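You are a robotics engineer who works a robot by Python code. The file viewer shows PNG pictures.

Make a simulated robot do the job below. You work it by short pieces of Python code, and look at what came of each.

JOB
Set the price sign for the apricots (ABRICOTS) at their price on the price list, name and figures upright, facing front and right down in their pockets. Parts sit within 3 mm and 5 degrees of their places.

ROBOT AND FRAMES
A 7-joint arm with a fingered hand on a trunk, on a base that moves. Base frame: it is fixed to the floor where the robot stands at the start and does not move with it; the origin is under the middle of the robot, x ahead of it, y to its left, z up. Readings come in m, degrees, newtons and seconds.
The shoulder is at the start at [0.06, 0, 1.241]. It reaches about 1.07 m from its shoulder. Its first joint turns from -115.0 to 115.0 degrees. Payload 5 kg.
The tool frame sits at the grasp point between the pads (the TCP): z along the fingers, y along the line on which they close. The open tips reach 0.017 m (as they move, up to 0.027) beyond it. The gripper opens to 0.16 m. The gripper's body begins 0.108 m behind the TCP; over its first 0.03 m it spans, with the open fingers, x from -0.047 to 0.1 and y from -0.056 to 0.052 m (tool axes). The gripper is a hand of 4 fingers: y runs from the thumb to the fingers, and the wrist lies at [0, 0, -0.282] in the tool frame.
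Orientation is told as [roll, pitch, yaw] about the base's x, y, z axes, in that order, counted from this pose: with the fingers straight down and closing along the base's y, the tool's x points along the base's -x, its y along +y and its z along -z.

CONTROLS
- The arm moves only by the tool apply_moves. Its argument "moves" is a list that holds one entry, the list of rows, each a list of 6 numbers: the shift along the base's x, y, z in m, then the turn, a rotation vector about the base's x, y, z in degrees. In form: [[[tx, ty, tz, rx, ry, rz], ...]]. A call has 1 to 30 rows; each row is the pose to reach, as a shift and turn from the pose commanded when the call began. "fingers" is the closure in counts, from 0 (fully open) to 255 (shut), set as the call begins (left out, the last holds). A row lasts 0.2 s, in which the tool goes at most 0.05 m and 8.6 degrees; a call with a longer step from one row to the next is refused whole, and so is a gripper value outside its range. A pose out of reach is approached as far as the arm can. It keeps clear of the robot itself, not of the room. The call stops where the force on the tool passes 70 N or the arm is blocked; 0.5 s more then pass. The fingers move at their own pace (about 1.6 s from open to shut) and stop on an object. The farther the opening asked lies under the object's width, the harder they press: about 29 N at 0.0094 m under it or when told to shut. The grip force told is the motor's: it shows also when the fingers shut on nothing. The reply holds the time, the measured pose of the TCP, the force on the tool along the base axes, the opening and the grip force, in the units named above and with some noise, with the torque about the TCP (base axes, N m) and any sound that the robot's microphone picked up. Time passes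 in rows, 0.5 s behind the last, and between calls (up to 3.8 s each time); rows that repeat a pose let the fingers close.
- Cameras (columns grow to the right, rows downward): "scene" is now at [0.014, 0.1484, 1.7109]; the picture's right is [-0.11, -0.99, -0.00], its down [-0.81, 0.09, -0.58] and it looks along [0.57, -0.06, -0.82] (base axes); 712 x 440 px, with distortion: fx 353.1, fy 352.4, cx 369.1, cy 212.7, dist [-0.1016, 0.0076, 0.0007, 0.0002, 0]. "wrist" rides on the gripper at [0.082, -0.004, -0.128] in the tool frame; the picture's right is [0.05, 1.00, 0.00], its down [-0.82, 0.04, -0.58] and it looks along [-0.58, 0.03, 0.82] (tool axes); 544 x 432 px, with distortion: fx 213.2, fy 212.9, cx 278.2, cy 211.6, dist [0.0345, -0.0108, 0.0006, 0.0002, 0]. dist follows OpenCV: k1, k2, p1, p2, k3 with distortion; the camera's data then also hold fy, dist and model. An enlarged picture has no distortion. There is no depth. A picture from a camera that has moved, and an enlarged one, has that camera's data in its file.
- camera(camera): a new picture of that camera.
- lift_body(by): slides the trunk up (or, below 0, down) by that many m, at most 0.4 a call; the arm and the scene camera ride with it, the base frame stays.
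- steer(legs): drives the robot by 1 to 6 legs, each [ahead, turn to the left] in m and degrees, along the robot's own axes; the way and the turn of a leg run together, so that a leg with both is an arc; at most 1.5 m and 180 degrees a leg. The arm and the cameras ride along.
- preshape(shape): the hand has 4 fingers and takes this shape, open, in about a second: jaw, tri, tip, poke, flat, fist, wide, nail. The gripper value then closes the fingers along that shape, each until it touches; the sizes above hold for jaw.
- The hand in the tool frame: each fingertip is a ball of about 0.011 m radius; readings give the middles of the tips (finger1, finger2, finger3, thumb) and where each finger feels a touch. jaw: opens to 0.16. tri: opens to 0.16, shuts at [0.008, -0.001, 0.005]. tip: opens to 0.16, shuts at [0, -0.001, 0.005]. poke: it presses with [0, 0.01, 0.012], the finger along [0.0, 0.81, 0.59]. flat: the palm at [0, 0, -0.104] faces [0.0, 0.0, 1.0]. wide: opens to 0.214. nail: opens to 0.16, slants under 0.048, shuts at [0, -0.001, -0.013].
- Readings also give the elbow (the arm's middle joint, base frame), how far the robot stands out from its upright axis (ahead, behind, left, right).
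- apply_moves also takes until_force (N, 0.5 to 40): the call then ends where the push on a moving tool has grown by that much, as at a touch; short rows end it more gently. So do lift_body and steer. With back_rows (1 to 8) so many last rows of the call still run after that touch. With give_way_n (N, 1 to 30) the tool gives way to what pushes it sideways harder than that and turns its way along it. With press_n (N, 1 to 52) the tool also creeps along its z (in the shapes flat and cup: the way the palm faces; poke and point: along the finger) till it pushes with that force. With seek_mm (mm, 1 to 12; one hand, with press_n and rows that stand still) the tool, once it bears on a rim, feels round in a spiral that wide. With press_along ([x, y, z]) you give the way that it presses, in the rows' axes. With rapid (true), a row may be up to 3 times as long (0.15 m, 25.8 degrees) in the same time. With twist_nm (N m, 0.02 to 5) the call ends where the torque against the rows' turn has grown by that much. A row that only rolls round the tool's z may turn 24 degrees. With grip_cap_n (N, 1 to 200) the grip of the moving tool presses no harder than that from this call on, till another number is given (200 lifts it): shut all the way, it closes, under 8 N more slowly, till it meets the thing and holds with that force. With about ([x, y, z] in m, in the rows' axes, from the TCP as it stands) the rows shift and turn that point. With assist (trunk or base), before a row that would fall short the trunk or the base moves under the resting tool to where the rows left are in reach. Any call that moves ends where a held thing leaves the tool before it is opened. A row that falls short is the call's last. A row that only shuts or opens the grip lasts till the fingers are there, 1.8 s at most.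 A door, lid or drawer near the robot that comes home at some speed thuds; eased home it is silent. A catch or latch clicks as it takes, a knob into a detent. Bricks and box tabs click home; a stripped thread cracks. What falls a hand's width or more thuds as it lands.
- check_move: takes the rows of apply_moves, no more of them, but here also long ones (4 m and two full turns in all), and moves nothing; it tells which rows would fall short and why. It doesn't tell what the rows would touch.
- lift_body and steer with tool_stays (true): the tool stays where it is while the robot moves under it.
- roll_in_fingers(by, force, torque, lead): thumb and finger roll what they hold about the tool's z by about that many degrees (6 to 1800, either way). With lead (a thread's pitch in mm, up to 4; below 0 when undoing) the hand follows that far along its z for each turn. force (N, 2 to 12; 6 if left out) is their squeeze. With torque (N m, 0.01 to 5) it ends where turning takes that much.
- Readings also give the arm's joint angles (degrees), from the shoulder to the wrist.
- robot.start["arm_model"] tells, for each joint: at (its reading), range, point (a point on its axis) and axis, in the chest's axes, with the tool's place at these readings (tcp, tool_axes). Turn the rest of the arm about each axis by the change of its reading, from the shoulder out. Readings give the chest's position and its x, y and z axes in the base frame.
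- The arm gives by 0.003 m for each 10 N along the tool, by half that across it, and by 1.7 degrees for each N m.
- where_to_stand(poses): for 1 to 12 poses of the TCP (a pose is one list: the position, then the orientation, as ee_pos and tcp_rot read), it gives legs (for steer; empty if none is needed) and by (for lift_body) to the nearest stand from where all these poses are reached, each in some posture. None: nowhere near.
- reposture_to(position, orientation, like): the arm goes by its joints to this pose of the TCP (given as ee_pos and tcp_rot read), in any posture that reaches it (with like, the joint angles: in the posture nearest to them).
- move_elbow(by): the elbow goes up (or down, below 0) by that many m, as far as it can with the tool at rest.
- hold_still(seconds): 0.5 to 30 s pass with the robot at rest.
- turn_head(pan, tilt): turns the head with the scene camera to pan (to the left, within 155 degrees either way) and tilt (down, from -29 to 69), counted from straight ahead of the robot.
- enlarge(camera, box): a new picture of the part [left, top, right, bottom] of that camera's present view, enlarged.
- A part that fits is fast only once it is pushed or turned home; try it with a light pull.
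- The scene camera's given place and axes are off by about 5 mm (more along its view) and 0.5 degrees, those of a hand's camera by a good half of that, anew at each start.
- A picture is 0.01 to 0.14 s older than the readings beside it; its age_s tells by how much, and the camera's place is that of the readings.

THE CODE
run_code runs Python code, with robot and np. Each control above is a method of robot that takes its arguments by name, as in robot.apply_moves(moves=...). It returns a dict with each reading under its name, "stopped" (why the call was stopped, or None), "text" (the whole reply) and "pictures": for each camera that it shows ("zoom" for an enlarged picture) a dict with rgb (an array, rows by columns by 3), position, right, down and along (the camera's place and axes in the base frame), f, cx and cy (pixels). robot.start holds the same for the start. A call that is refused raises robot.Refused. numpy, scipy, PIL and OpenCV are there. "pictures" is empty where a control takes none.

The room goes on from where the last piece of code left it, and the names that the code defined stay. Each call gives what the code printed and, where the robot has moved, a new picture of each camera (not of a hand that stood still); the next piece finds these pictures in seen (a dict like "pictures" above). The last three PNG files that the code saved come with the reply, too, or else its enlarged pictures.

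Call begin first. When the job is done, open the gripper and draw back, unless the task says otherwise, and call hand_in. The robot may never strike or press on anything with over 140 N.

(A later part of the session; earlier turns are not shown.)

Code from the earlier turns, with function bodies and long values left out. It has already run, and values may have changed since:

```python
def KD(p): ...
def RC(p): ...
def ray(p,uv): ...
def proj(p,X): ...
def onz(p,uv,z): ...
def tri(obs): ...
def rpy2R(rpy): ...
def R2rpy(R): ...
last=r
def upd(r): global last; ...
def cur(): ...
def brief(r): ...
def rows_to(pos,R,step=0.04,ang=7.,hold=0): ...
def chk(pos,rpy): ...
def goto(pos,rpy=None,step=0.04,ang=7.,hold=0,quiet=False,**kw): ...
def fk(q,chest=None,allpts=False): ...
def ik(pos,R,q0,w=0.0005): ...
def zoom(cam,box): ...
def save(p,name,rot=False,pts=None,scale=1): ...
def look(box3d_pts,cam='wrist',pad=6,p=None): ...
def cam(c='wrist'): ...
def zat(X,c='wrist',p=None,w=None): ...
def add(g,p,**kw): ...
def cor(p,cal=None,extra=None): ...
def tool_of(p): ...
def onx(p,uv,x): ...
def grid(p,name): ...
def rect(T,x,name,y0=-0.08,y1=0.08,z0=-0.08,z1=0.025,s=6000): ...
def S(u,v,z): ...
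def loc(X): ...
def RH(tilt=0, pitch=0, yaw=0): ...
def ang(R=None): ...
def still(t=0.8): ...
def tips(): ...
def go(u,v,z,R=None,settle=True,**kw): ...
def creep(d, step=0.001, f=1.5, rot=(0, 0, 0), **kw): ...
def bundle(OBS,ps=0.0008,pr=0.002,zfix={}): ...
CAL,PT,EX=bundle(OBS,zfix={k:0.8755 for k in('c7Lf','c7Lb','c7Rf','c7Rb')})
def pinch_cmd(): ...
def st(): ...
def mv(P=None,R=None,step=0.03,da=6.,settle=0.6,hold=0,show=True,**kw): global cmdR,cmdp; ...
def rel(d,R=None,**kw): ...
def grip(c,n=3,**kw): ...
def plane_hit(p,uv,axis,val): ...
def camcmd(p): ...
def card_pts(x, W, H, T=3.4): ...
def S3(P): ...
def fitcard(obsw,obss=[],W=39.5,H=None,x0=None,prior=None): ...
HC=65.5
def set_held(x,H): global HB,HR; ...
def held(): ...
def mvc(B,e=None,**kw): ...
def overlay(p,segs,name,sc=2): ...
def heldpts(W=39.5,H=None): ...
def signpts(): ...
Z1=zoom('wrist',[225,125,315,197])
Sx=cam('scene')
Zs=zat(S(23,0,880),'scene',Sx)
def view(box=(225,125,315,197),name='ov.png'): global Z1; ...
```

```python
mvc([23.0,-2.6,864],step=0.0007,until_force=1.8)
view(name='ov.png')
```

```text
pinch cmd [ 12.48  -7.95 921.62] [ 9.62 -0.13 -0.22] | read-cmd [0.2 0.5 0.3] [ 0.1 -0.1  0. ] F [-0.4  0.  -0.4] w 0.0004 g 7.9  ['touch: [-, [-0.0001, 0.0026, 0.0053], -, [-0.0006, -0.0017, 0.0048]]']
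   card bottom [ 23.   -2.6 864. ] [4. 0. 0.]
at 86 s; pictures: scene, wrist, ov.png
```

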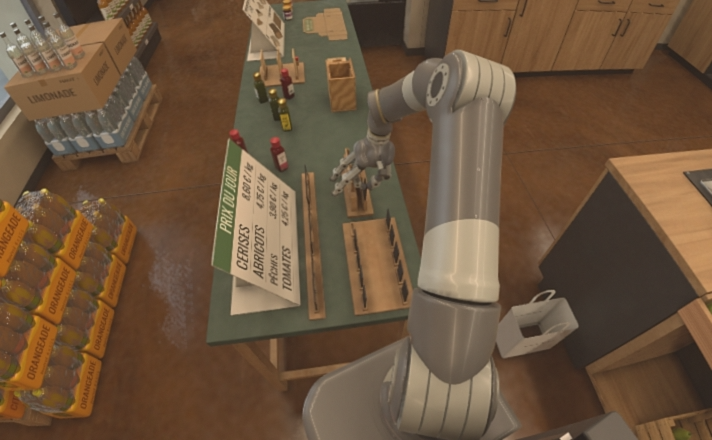

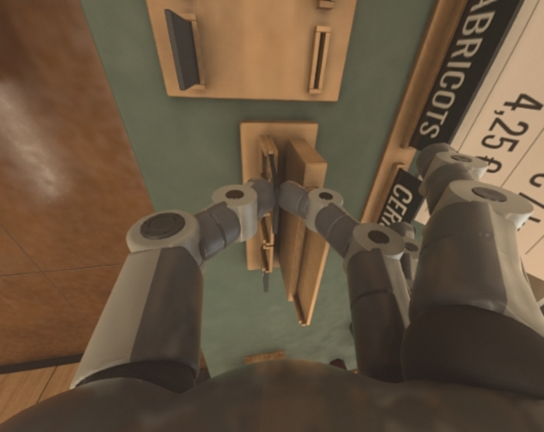

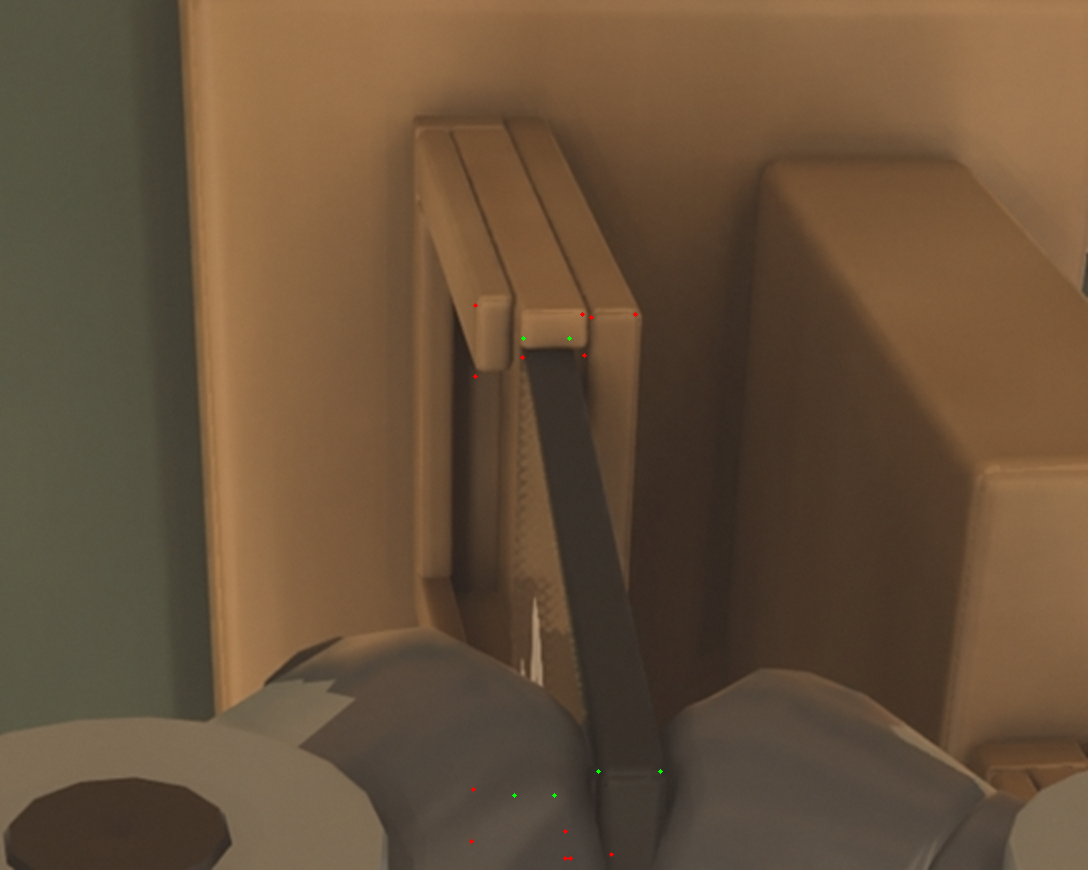

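```python
mvc([23.0,-2.1,858],step=0.001,until_force=2)
if not last['stopped']: mvc([23.0,-2.1,847],[3,0,0],step=0.001,until_force=2)
view(name='ov.png')
Sx=cam('scene');Zs=zat(S(23,0,880),'scene',Sx);save(Zs,'zs.png')
```

```text
pinch cmd [ 12.48  -7.45 915.62] [ 9.62 -0.13 -0.22] | read-cmd [ 0.5 -0.6  1.7] [ 0.1 -0.1  0. ] F [-0.   0.  -0.2] w 0.0004 g 8.0  ['touch: [-, [0.0002, 0.0031, 0.0055], -, [0.0007, -0.0021, 0.0047]]']
   card bottom [ 23.   -2.1 858. ] [4. 0. 0.]
pinch cmd [ 12.48  -6.44 904.7 ] [ 8.62 -0.13 -0.21] | read-cmd [ 0.1 -0.4  0.1] [0.1 0.  0.1] F [-0.1  0.2  0. ] w 0.0001 g 8.0  ['touch: [-, [0.0002, 0.0018, 0.0054], -, [0.0007, -0.0017, 0.0051]]']
   card bottom [ 23.   -2.1 847. ] [3. 0. 0.]
at 92 s; pictures: scene, wrist, ov.png, zs.png
```

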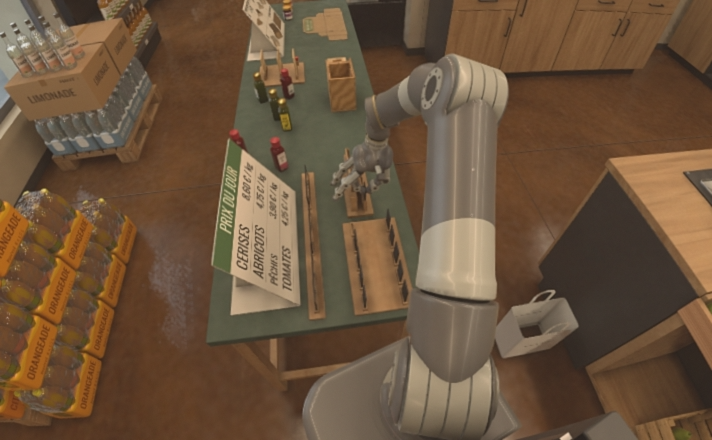

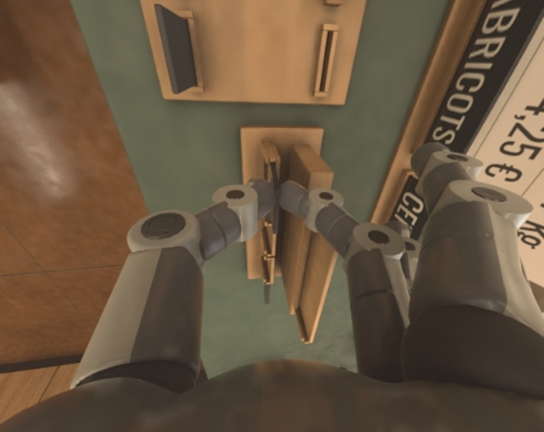

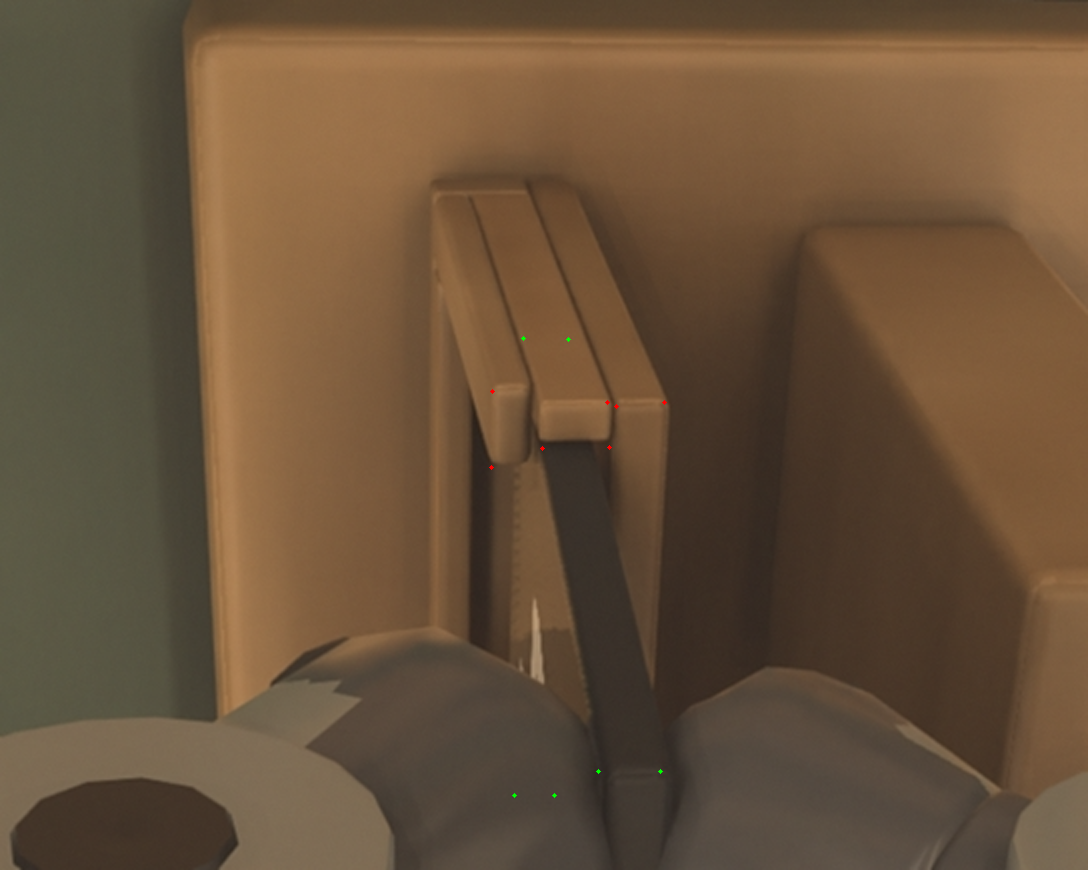

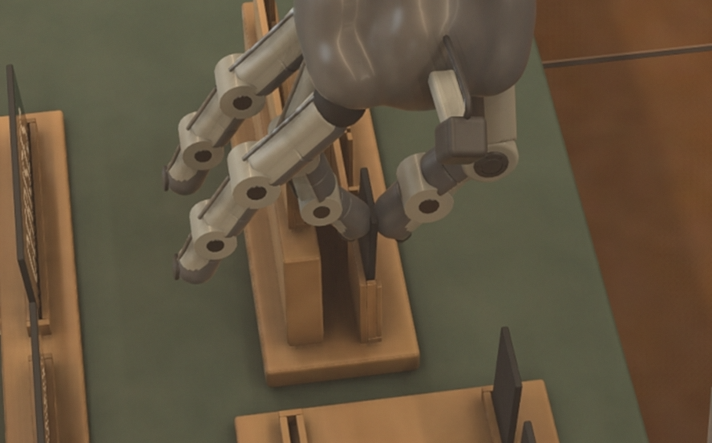

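```python
mvc([23.0,-2.2,842],[1.5,0,0],step=0.001,until_force=2)
if not last['stopped']: mvc([23.0,-2.2,829],[1.0,0,0],step=0.001,until_force=2)
view(box=(225,135,335,223),name='ov.png')
Sx=cam('scene');Zs=zat(S(23,0,880),'scene',Sx);save(Zs,'zs.png')
```

```text
pinch cmd [ 12.48  -5.03 899.8 ] [ 7.12 -0.14 -0.21] | read-cmd [-0.1  0.5  1.4] [-0.  0.  0.] F [ 0.2 -0.1  0.1] w 0.0001 g 8.0  ['touch: [-, [0.0003, 0.0022, 0.0051], -, [0.0001, -0.002, 0.0054]]']
   card bottom [ 23.   -2.2 842. ] [ 1.5  0.  -0. ]
pinch cmd [ 12.48  -4.53 886.82] [ 6.62 -0.14 -0.21] | read-cmd [0.6 0.  1.4] [-0.  0.  0.] F [-0.1 -0.1 -0.3] w 0.0001 g 7.8  ['touch: [-, [0.0001, 0.002, 0.0048], -, [0.0004, -0.0024, 0.0057]]']
   card bottom [ 23.   -2.2 829. ] [ 1.  0. -0.]
at 97 s; pictures: scene, wrist, ov.png, zs.png
```

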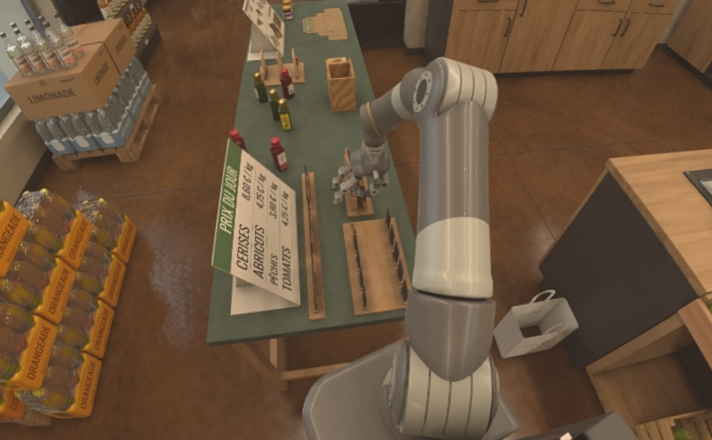

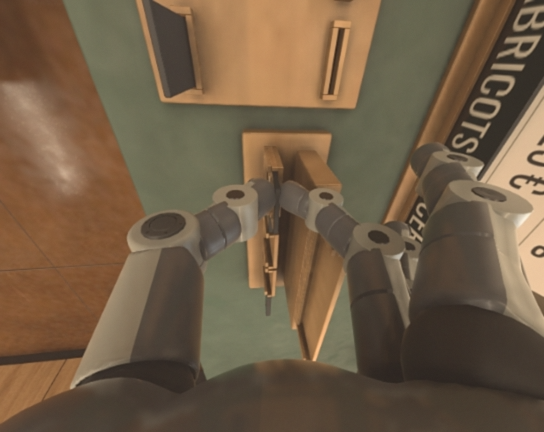

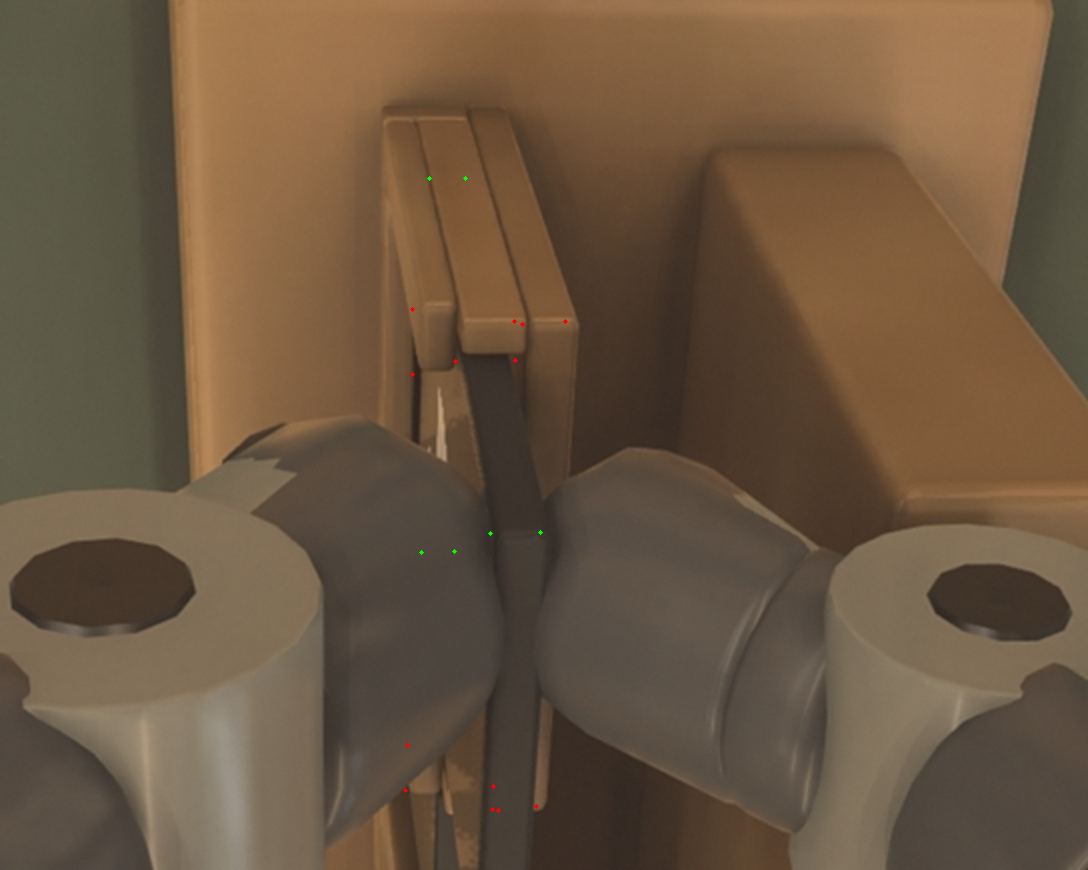

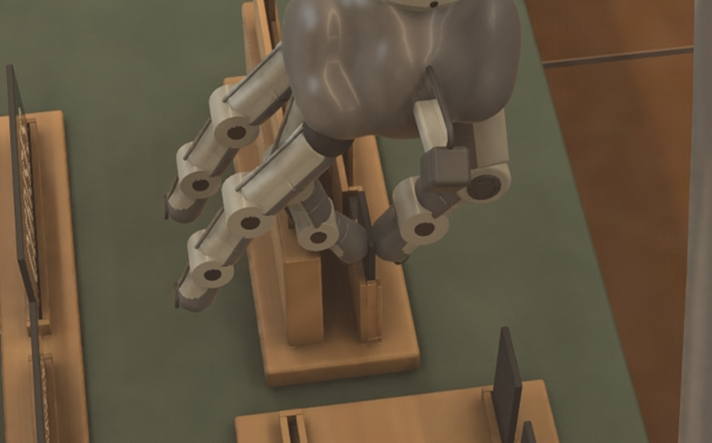

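```python
grip(245,n=4)
print(last['text'])
view(box=(225,135,335,223),name='ov.png')
rel([-1,-1,20],step=0.003,until_force=3)
rel([0,0,50],step=0.015)
Z2=zoom('wrist',[225,110,335,198]);save(Z2,'z2.png',scale=2)
```

```text
pinch cmd [ 12.48  -4.53 886.82] [ 6.62 -0.14 -0.21] | read-cmd [ 0.5 -0.2  1.6] [-0.  0.  0.] F [-0.  -0.4  0. ] w 0.0058 g 0.1  ['touch: [-, [0.0002, 0.0265, 0.0079], -, -]']
[[0.0299, 0.0949, 0.005], [-0.0009, 0.0129, 0.0056], [-0.03, 0.0952, 0.0049], [-0.0004, -0.0163, 0.0042]]
clock: 99.2
ee_pos: [0.6741, -0.1717, 0.8937]
tcp_rot: [6.6, -0.1, -16.0]
force: [-0.5, -1.1, 0.6]
mean force: [-0.15, -0.35, 0.01]
ft_torque: [0.0, -0.02, -0.01]
width: 0.0058
gripper_force: 0.1
shape: tip
fingertips: [[0.0299, 0.0949, 0.005], [-0.0009, 0.0129, 0.0056], [-0.03, 0.0952, 0.0049], [-0.0004, -0.0163, 0.0042]]
touch: [-, [0.0002, 0.0265, 0.0079], -, -]
joint angles: [32.3, 56.9, 21.0, 81.9, -29.3, 51.9, -96.8]
elbow: [0.3586, -0.1726, 1.4214]
joints allow a turn about the tool's z of: [340.0, -90.0]
trunk travel left (down, up): [-0.85, 0.14]
robot x, y, heading: [0.0028, -0.0016, 0.1]
stands out: [0.743, 0.302, 0.345, 0.345]
chest position: [0.0004, 0.0002, 1.2403]
chest axes: [[1.0, 0.0, -0.0001], [0.0, 1.0, 0.0001], [0.0001, -0.0001, 1.0]]
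head pan, tilt: [-25.1, 52.1]
pinch cmd [ 11.48  -5.53 906.82] [ 6.62 -0.14 -0.21] | read-cmd [0.  1.  0.6] [-0.  0.  0.] F [-0.1  0.5  0.2] w 0.0053 g 0.0  []
pinch cmd [ 11.48  -5.53 956.82] [ 6.62 -0.14 -0.21] | read-cmd [-1.2  0.1  0.2] [-0.  0.  0.] F [ 0. -0. -0.] w 0.0053 g 0.0  []
at 103 s; pictures: scene, wrist, ov.png, z2.png
```

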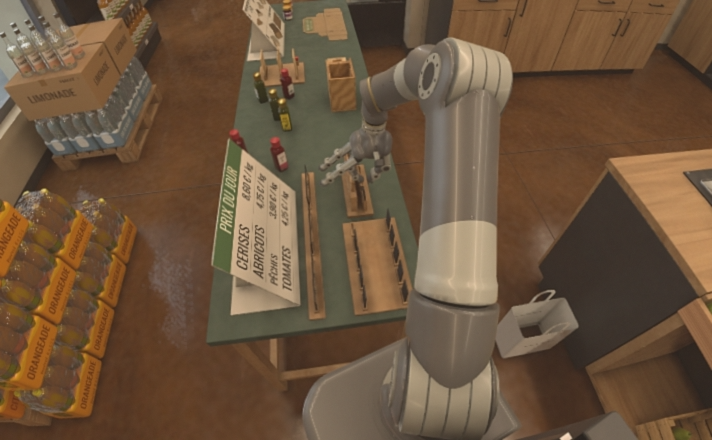

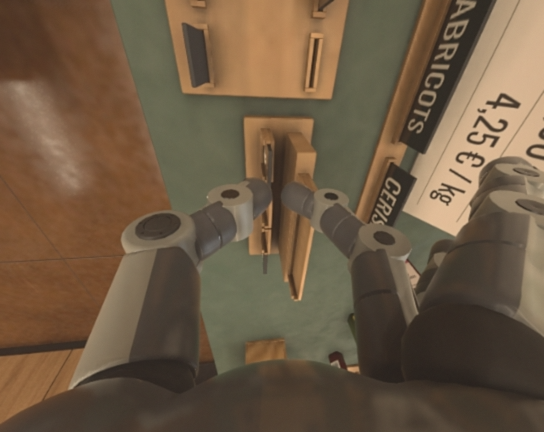

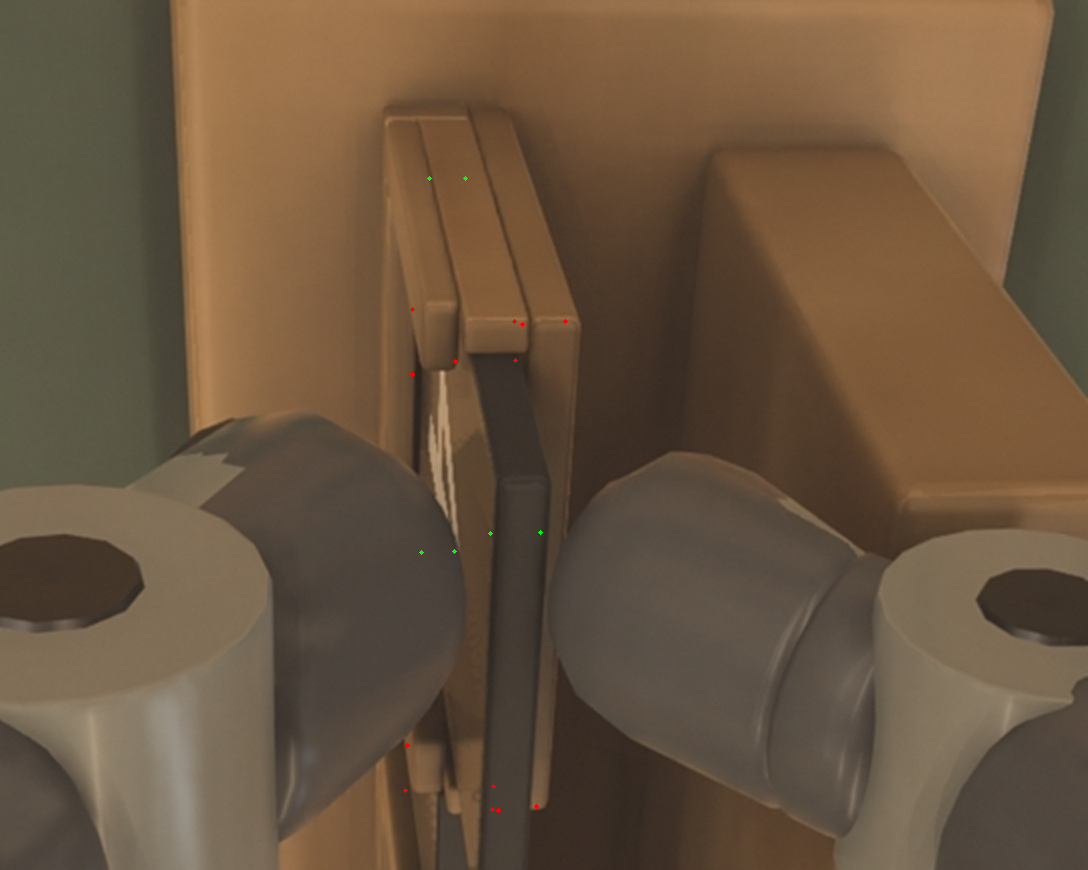

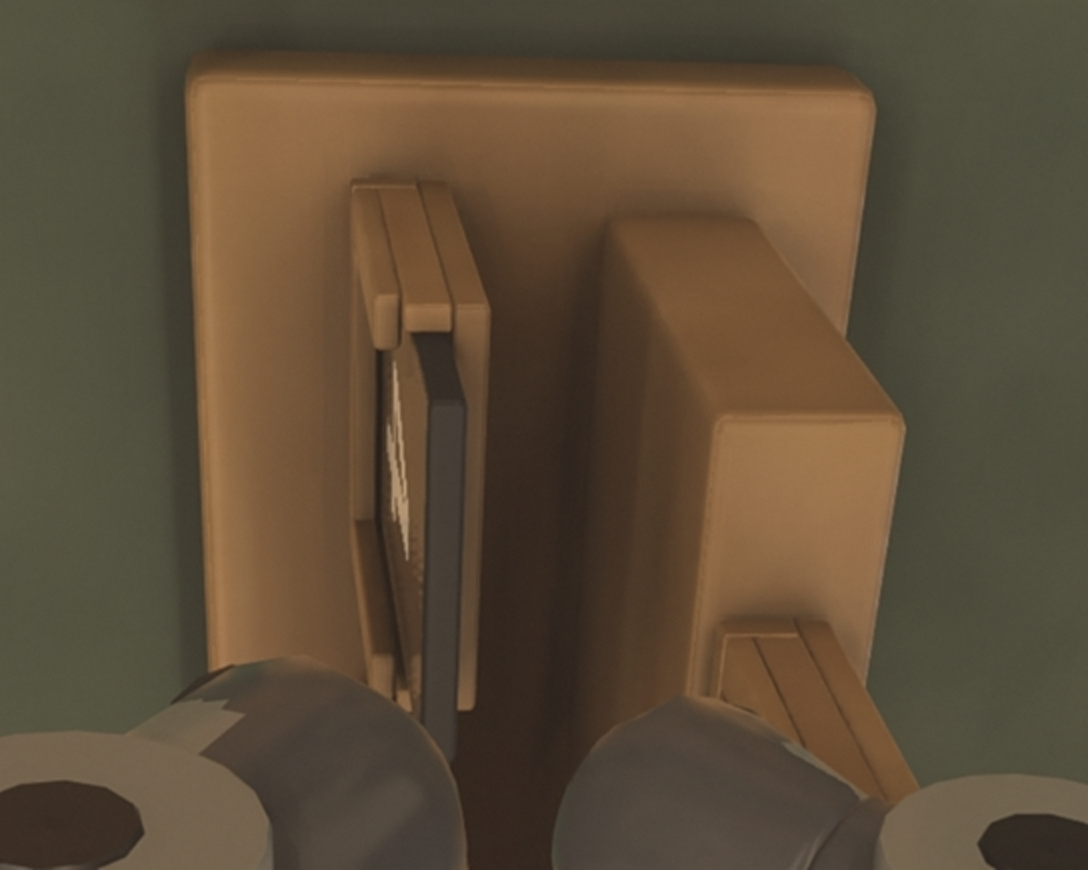

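```python
mv([-186.6,-65,950],RH(9))
grip(222)
mv([-186.6,-65,895],step=0.015)
mv([-186.6,-65,869],step=0.003,until_force=3)
Zq=zoom('wrist',[230,150,330,230])
print(proj(camcmd(Zq),[PT[k] for k in('c7Lf','c7Lb','c7Rf','c7Rb')]));print(tips())
```

```text
pinch cmd [-186.6  -65.   950. ] [9. 0. 0.] | read-cmd [ 0.7  0.5 -0.5] [-0.1  0.1  0.1] F [-0.   0.1 -0.2] w 0.0054 g 0.1  []
pinch cmd [-186.6  -65.   950. ] [9. 0. 0.] | read-cmd [ 0.7  0.5 -0.5] [-0.1  0.1  0.1] F [ 0.4 -0.1  0. ] w 0.0195 g 0.0  []
[[0.0297, 0.124, -0.0148], [0.0, 0.0204, 0.0059], [-0.0305, 0.1239, -0.0151], [0.0007, -0.0226, 0.0048]]
pinch cmd [-186.6  -65.   895. ] [9. 0. 0.] | read-cmd [-0.5 -0.8  0.5] [-0.1  0.1  0.1] F [ 0.1 -0.1 -0.2] w 0.0195 g 0.1  []
pinch cmd [-186.6  -65.   869. ] [9. 0. 0.] | read-cmd [-0.9 -0.8  1.7] [-0.1  0.1  0.1] F [-0.4  0.2  0.4] w 0.0195 g 0.1  []
[[246.5675 128.7208]
 [274.2937 129.5621]
 [232.913  391.2469]
 [258.7458 389.079 ]]
[[-217.35   54.82  909.86]
 [-187.54  -44.27  873.33]
 [-157.15   54.78  910.03]
 [-188.18  -86.93  867.76]]
at 112 s; pictures: scene, wrist, 214_zoom.png
```

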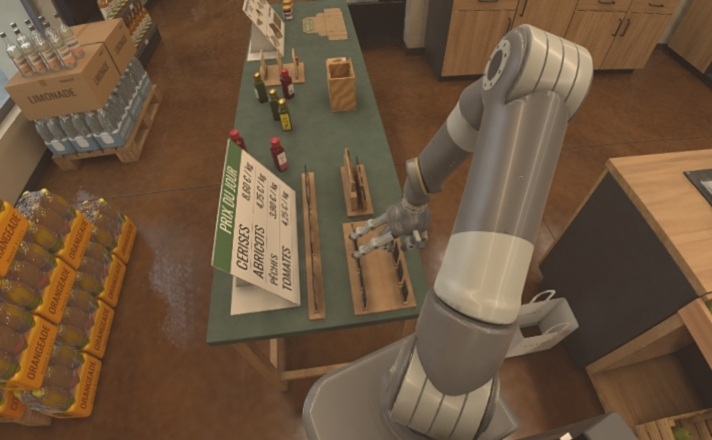

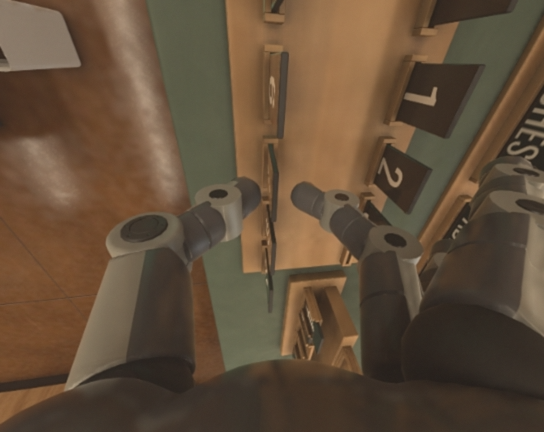

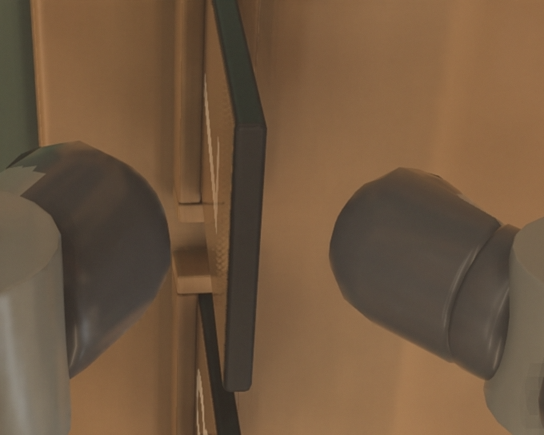

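```python
rel([0,-0.4,0])
grip(243,n=3,grip_cap_n=8)
grip(255,n=6,grip_cap_n=8)
rel([0,0,20],step=0.004)
rel([0,0,60],step=0.015)
Zq=zoom('wrist',[232,128,322,200]);Zq2=zoom('wrist',[232,165,322,237])
```

```text
pinch cmd [-186.6  -65.4  869. ] [9. 0. 0.] | read-cmd [-0.9 -0.4  1.7] [-0.1  0.1  0.1] F [0.  0.1 0.3] w 0.0195 g 0.1  []
pinch cmd [-186.6  -65.4  869. ] [9. 0. 0.] | read-cmd [-0.9 -0.4  1.7] [-0.1  0.1  0.1] F [0.  0.  0.1] w 0.0069 g 0.1  []
[[0.0297, 0.124, -0.0148], [0.0001, 0.014, 0.0062], [-0.0305, 0.1239, -0.0151], [-0.0007, -0.0163, 0.0043]]
pinch cmd [-186.6  -65.4  869. ] [9. 0. 0.] | read-cmd [-0.9 -0.4  1.7] [-0.1  0.1  0.1] F [ 0.  -0.3  0.2] w 0.0012 g 7.6  ['touch: [-, [0.0001, 0.0014, 0.005], -, [-0.0003, -0.0022, 0.0047]]']
[[0.0296, 0.0954, 0.004], [0.0002, 0.0099, 0.0065], [-0.0299, 0.0965, 0.0038], [0.0001, -0.0122, 0.0039]]
pinch cmd [-186.6  -65.4  889. ] [9. 0. 0.] | read-cmd [ 0.6  0.8 -0.1] [-0.1  0.1  0.1] F [0.2 0.1 0. ] w 0.0012 g 8.2  ['touch: [-, [-0.0001, 0.0016, 0.0044], -, [0.0001, -0.0021, 0.0055]]']
pinch cmd [-186.6  -65.4  949. ] [9. 0. 0.] | read-cmd [-0.1  0.1  2.3] [-0.1  0.1  0.1] F [0.1 0.3 0. ] w 0.0011 g 8.1  ['touch: [-, [0.0, 0.0029, 0.0051], -, [-0.001, -0.002, 0.0054]]']
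at 119 s; pictures: scene, wrist, 224_zoom.png, 225_zoom.png
```

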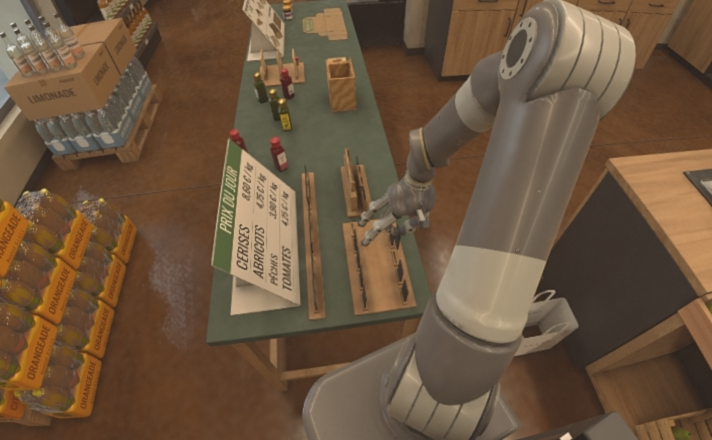

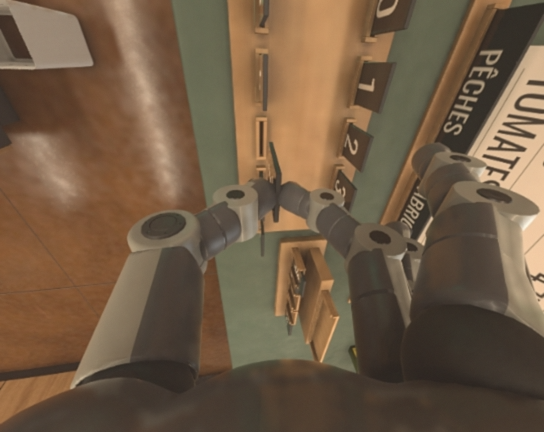

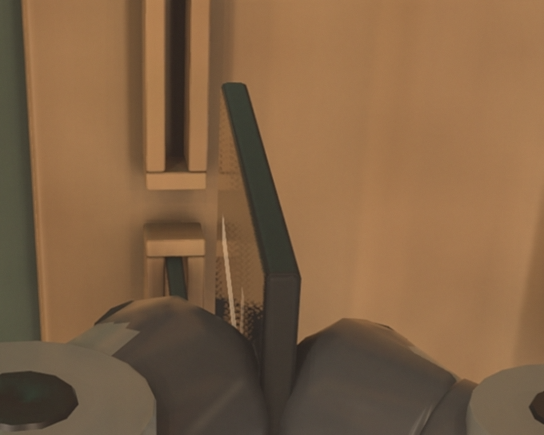

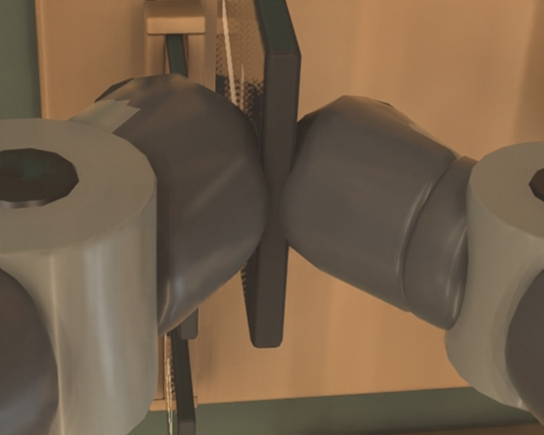

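```python
a,b=camcmd(Zq),camcmd(Zq2)
ow=[(a,'Lt',(283.5,276)),(a,'Lb',(234,83)),(b,'Lt',(284,53)),(b,'Rt',(266.5,348))]
x=fitcard(ow,[],H=HC,x0=[-186,-64,956,0,0,0],prior=lambda x:[(x[2]-956)/1.0,x[4]/0.3])
set_held(x,HC);print(held())
mvc([-100,-20,915],[5,0,0])
mvc([91.7,-15,912])
mvc([91.7,-2.7,895],step=0.01)
mvc([91.7,-2.7,872],step=0.004,until_force=2.5)
view(box=(228,118,318,190))
```

```text
card [-186.55  -63.75  956.01    2.91   -0.31   -0.13   63.      0.      0.  ] 
 sd [ 0.22  0.1   0.41  0.15  0.13  0.21 10.   30.   30.  ] 
 res [ 0.3  0.1  0.  -0.3 -0.2  0.3 -0.  -0.2  0.   0.   0.   0.  -1. ]
(array([-186.19,  -60.43,  890.6 ]), array([ 2.91, -0.31, -0.13]))
pinch cmd [-100.09  -27.1   973.18] [11.09  0.3   0.14] | read-cmd [ 0.5 -0.5  1.2] [0.3 0.  0.2] F [-0.1 -0.2 -0.2] w 0.0011 g 7.7  ['touch: [-, [-0.0004, 0.0023, 0.0041], -, [0.0, -0.0017, 0.0055]]']
   card bottom [-100.  -20.  915.] [5. 0. 0.]
pinch cmd [ 91.61 -22.1  970.18] [11.09  0.3   0.14] | read-cmd [ 1.  -0.9 -0.8] [0.3 0.  0.2] F [-0.1  0.   0.2] w 0.0011 g 8.0  ['touch: [-, [0.0005, 0.0028, 0.0053], -, [0.0001, -0.0023, 0.005]]']
   card bottom [ 91.7 -15.  912. ] [5. 0. 0.]
pinch cmd [ 91.61  -9.8  953.18] [11.09  0.3   0.14] | read-cmd [-0.3  1.1  0.8] [0.3 0.  0.2] F [0.2 0.3 0.1] w 0.0011 g 7.3  ['touch: [-, [-0.0005, 0.0027, 0.0057], -, [-0.0012, -0.0023, 0.0055]]']
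   card bottom [ 91.7  -2.7 895. ] [5. 0. 0.]
pinch cmd [ 91.61  -9.8  930.18] [11.09  0.3   0.14] | read-cmd [0.8 1.5 2. ] [0.3 0.  0.2] F [ 0.2 -0.1 -0.1] w 0.0011 g 8.4  ['touch: [-, [-0.0007, 0.0012, 0.0048], -, [0.0, -0.0023, 0.0047]]']
   card bottom [ 91.7  -2.7 872. ] [5. 0. 0.]
at 128 s; pictures: scene, wrist, ov.png
```

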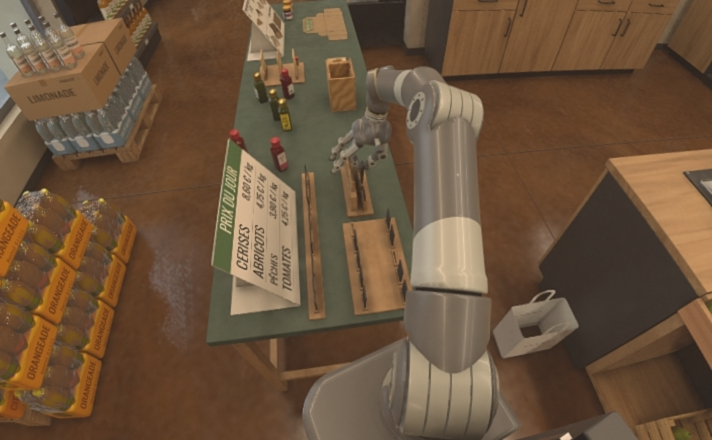

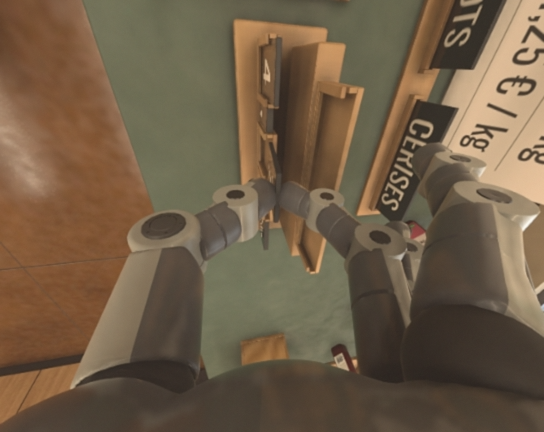

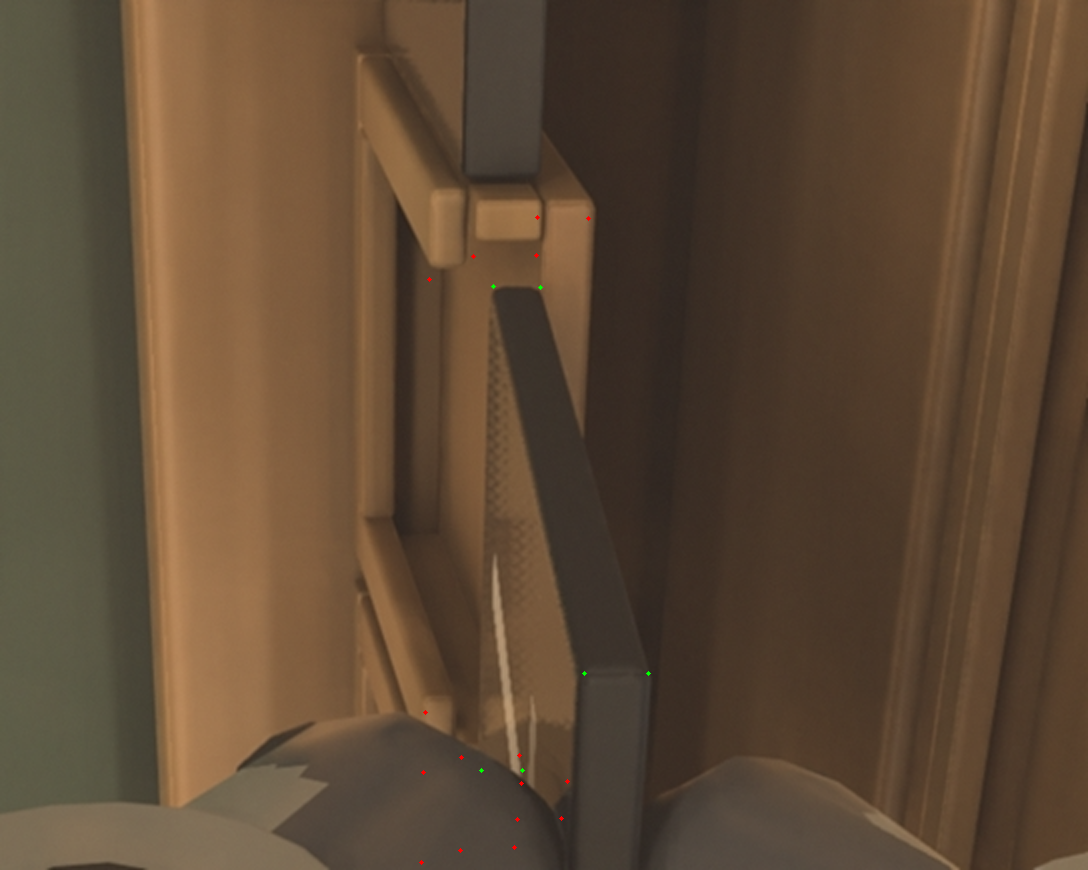

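```python
mvc([90.6,-2.6,868.5],step=0.001,until_force=2)
view(box=(228,118,318,190))
```

```text
pinch cmd [ 90.51  -9.7  926.68] [11.09  0.3   0.14] | read-cmd [-0.2 -0.6  1.4] [0.3 0.  0.2] F [ 0.1 -0.1  0.1] w 0.0011 g 8.3  ['touch: [-, [0.0008, 0.0021, 0.0048], -, [-0.0003, -0.0017, 0.005]]']
   card bottom [ 90.6  -2.6 868.5] [5. 0. 0.]
at 129 s; pictures: scene, wrist, ov.png
```

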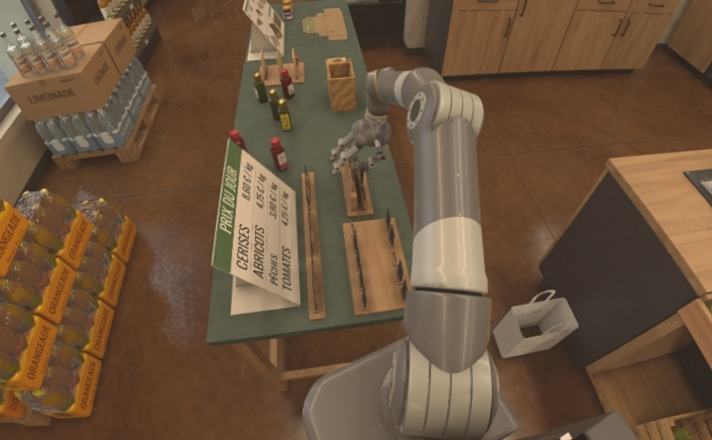

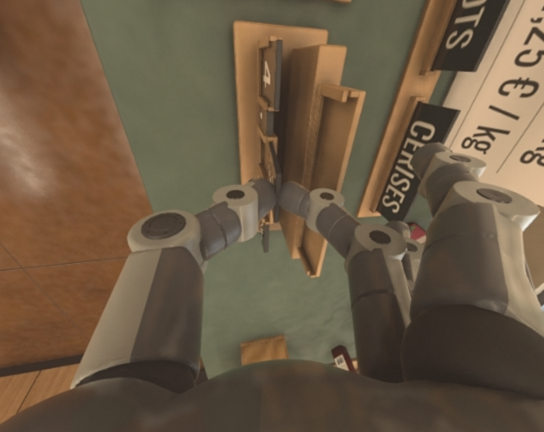

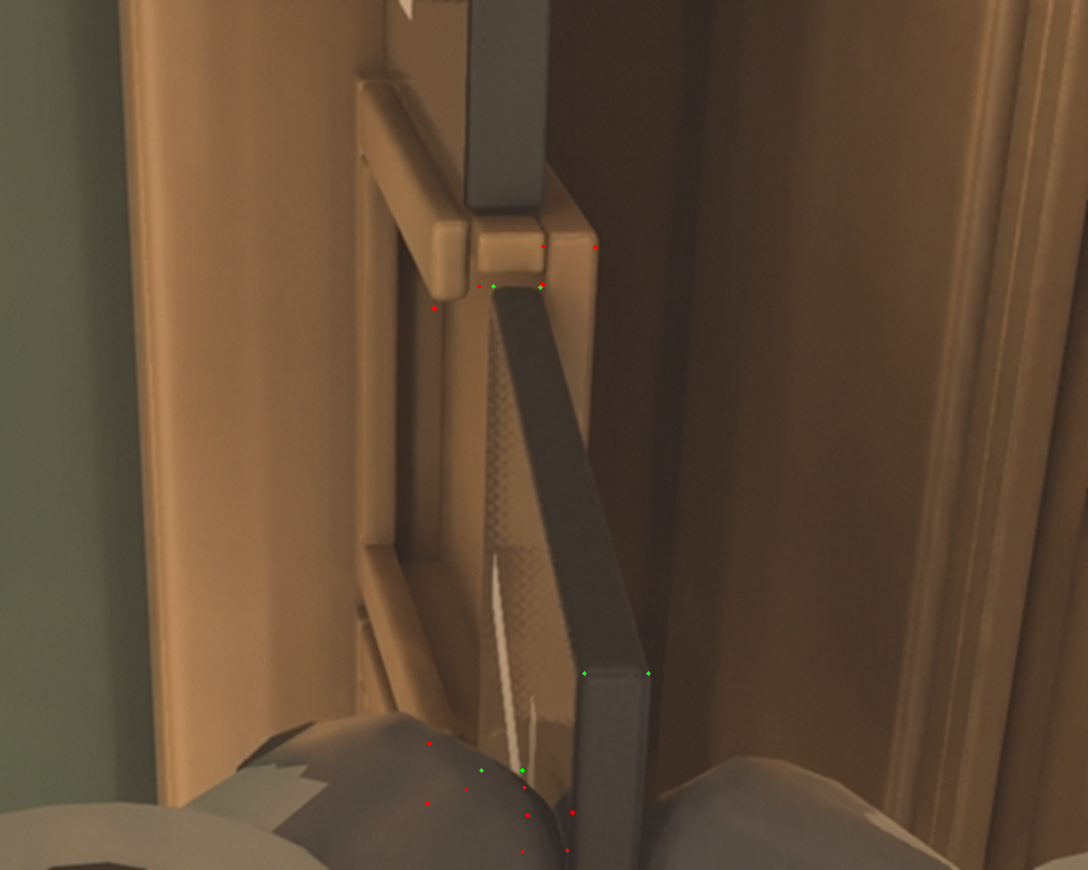

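```python
mvc([90.7,-2.7,863],step=0.0007,until_force=1.8)
view(box=(228,118,318,190))
```

```text
pinch cmd [ 90.61  -9.8  921.18] [11.09  0.3   0.14] | read-cmd [0.2 0.6 2.1] [0.3 0.  0.2] F [-0.1  0.3 -0.2] w 0.0011 g 7.4  ['touch: [-, [0.0003, 0.002, 0.005], -, [-0.0001, -0.0022, 0.0055]]']
   card bottom [ 90.7  -2.7 863. ] [5. 0. 0.]
at 132 s; pictures: scene, wrist, ov.png
```

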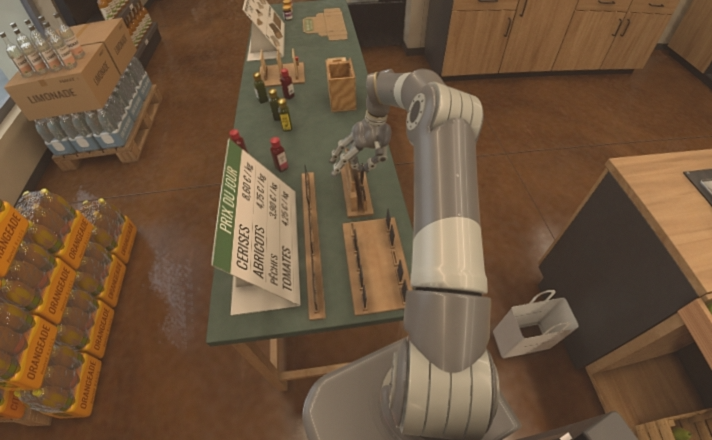

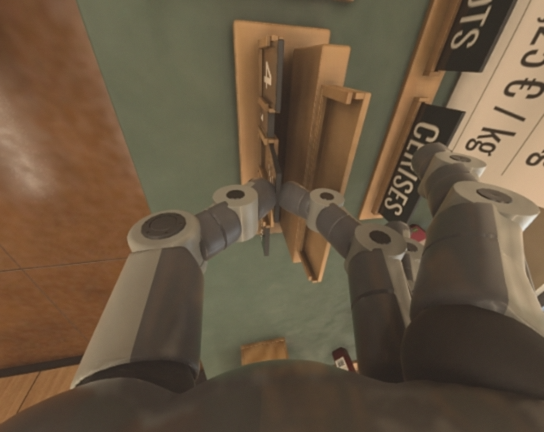

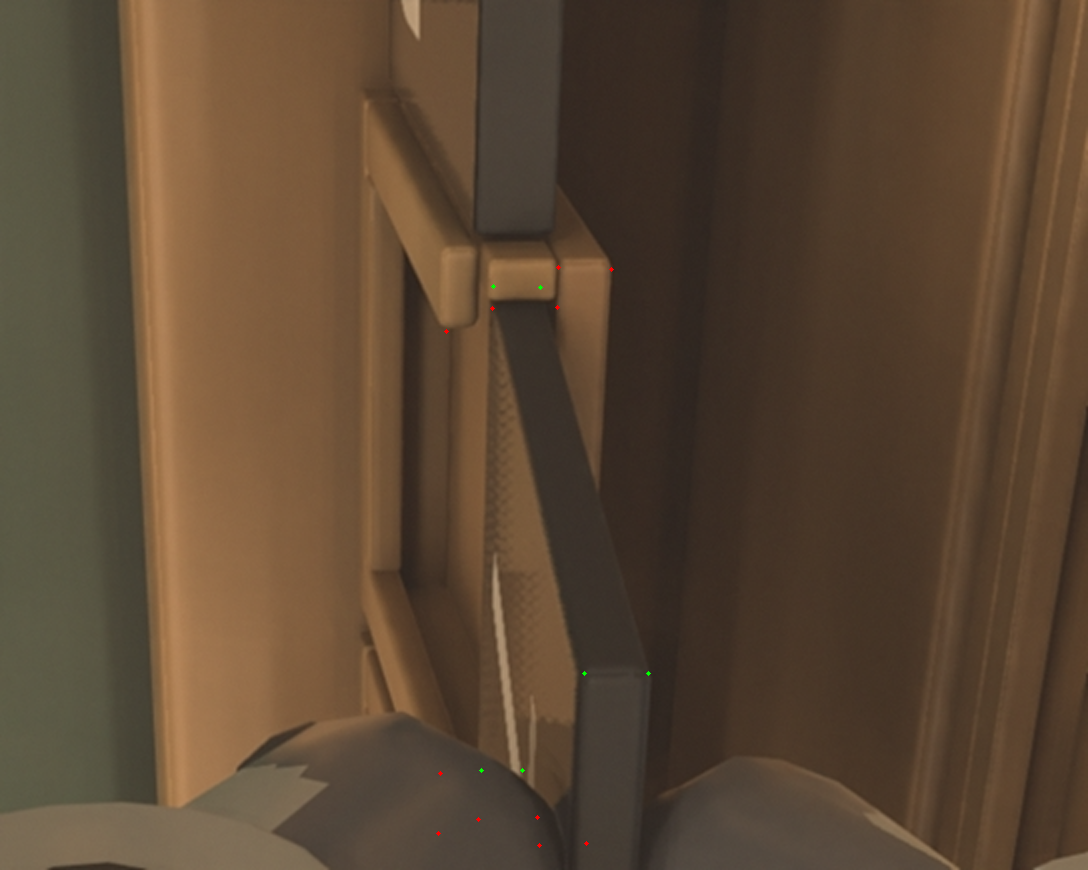

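```python
mvc([90.9,-2.3,856],step=0.001,until_force=2)
if not last['stopped']: mvc([90.9,-2.2,851],[4.6,0,0],step=0.0008,until_force=1.8)
view(box=(228,118,358,222))
Sx=cam('scene');Zs=zat(S(92,0,890),'scene',Sx);save(Zs,'zs.png')
```

```text
pinch cmd [ 90.81  -9.4  914.18] [11.09  0.3   0.14] | read-cmd [ 1.1  1.5 -0.5] [0.3 0.  0.2] F [-0.2  0.3 -0.2] w 0.0 g 8.8  ['touch: [-, [0.0002, 0.0033, 0.0051], -, [0.0001, -0.0008, 0.0053]]']
   card bottom [ 90.9  -2.3 856. ] [5. 0. 0.]
pinch cmd [ 90.81  -8.9  909.23] [10.69  0.3   0.14] | read-cmd [ 0.8 -1.2 -0.3] [0.2 0.1 0.2] F [-0.2  0.2  0.1] w 0.0 g 7.7  ['touch: [-, [0.0001, 0.0027, 0.005], -, [-0.0007, -0.0008, 0.005]]']
   card bottom [ 90.9  -2.2 851. ] [ 4.6  0.  -0. ]
at 137 s; pictures: scene, wrist, ov.png, zs.png
```

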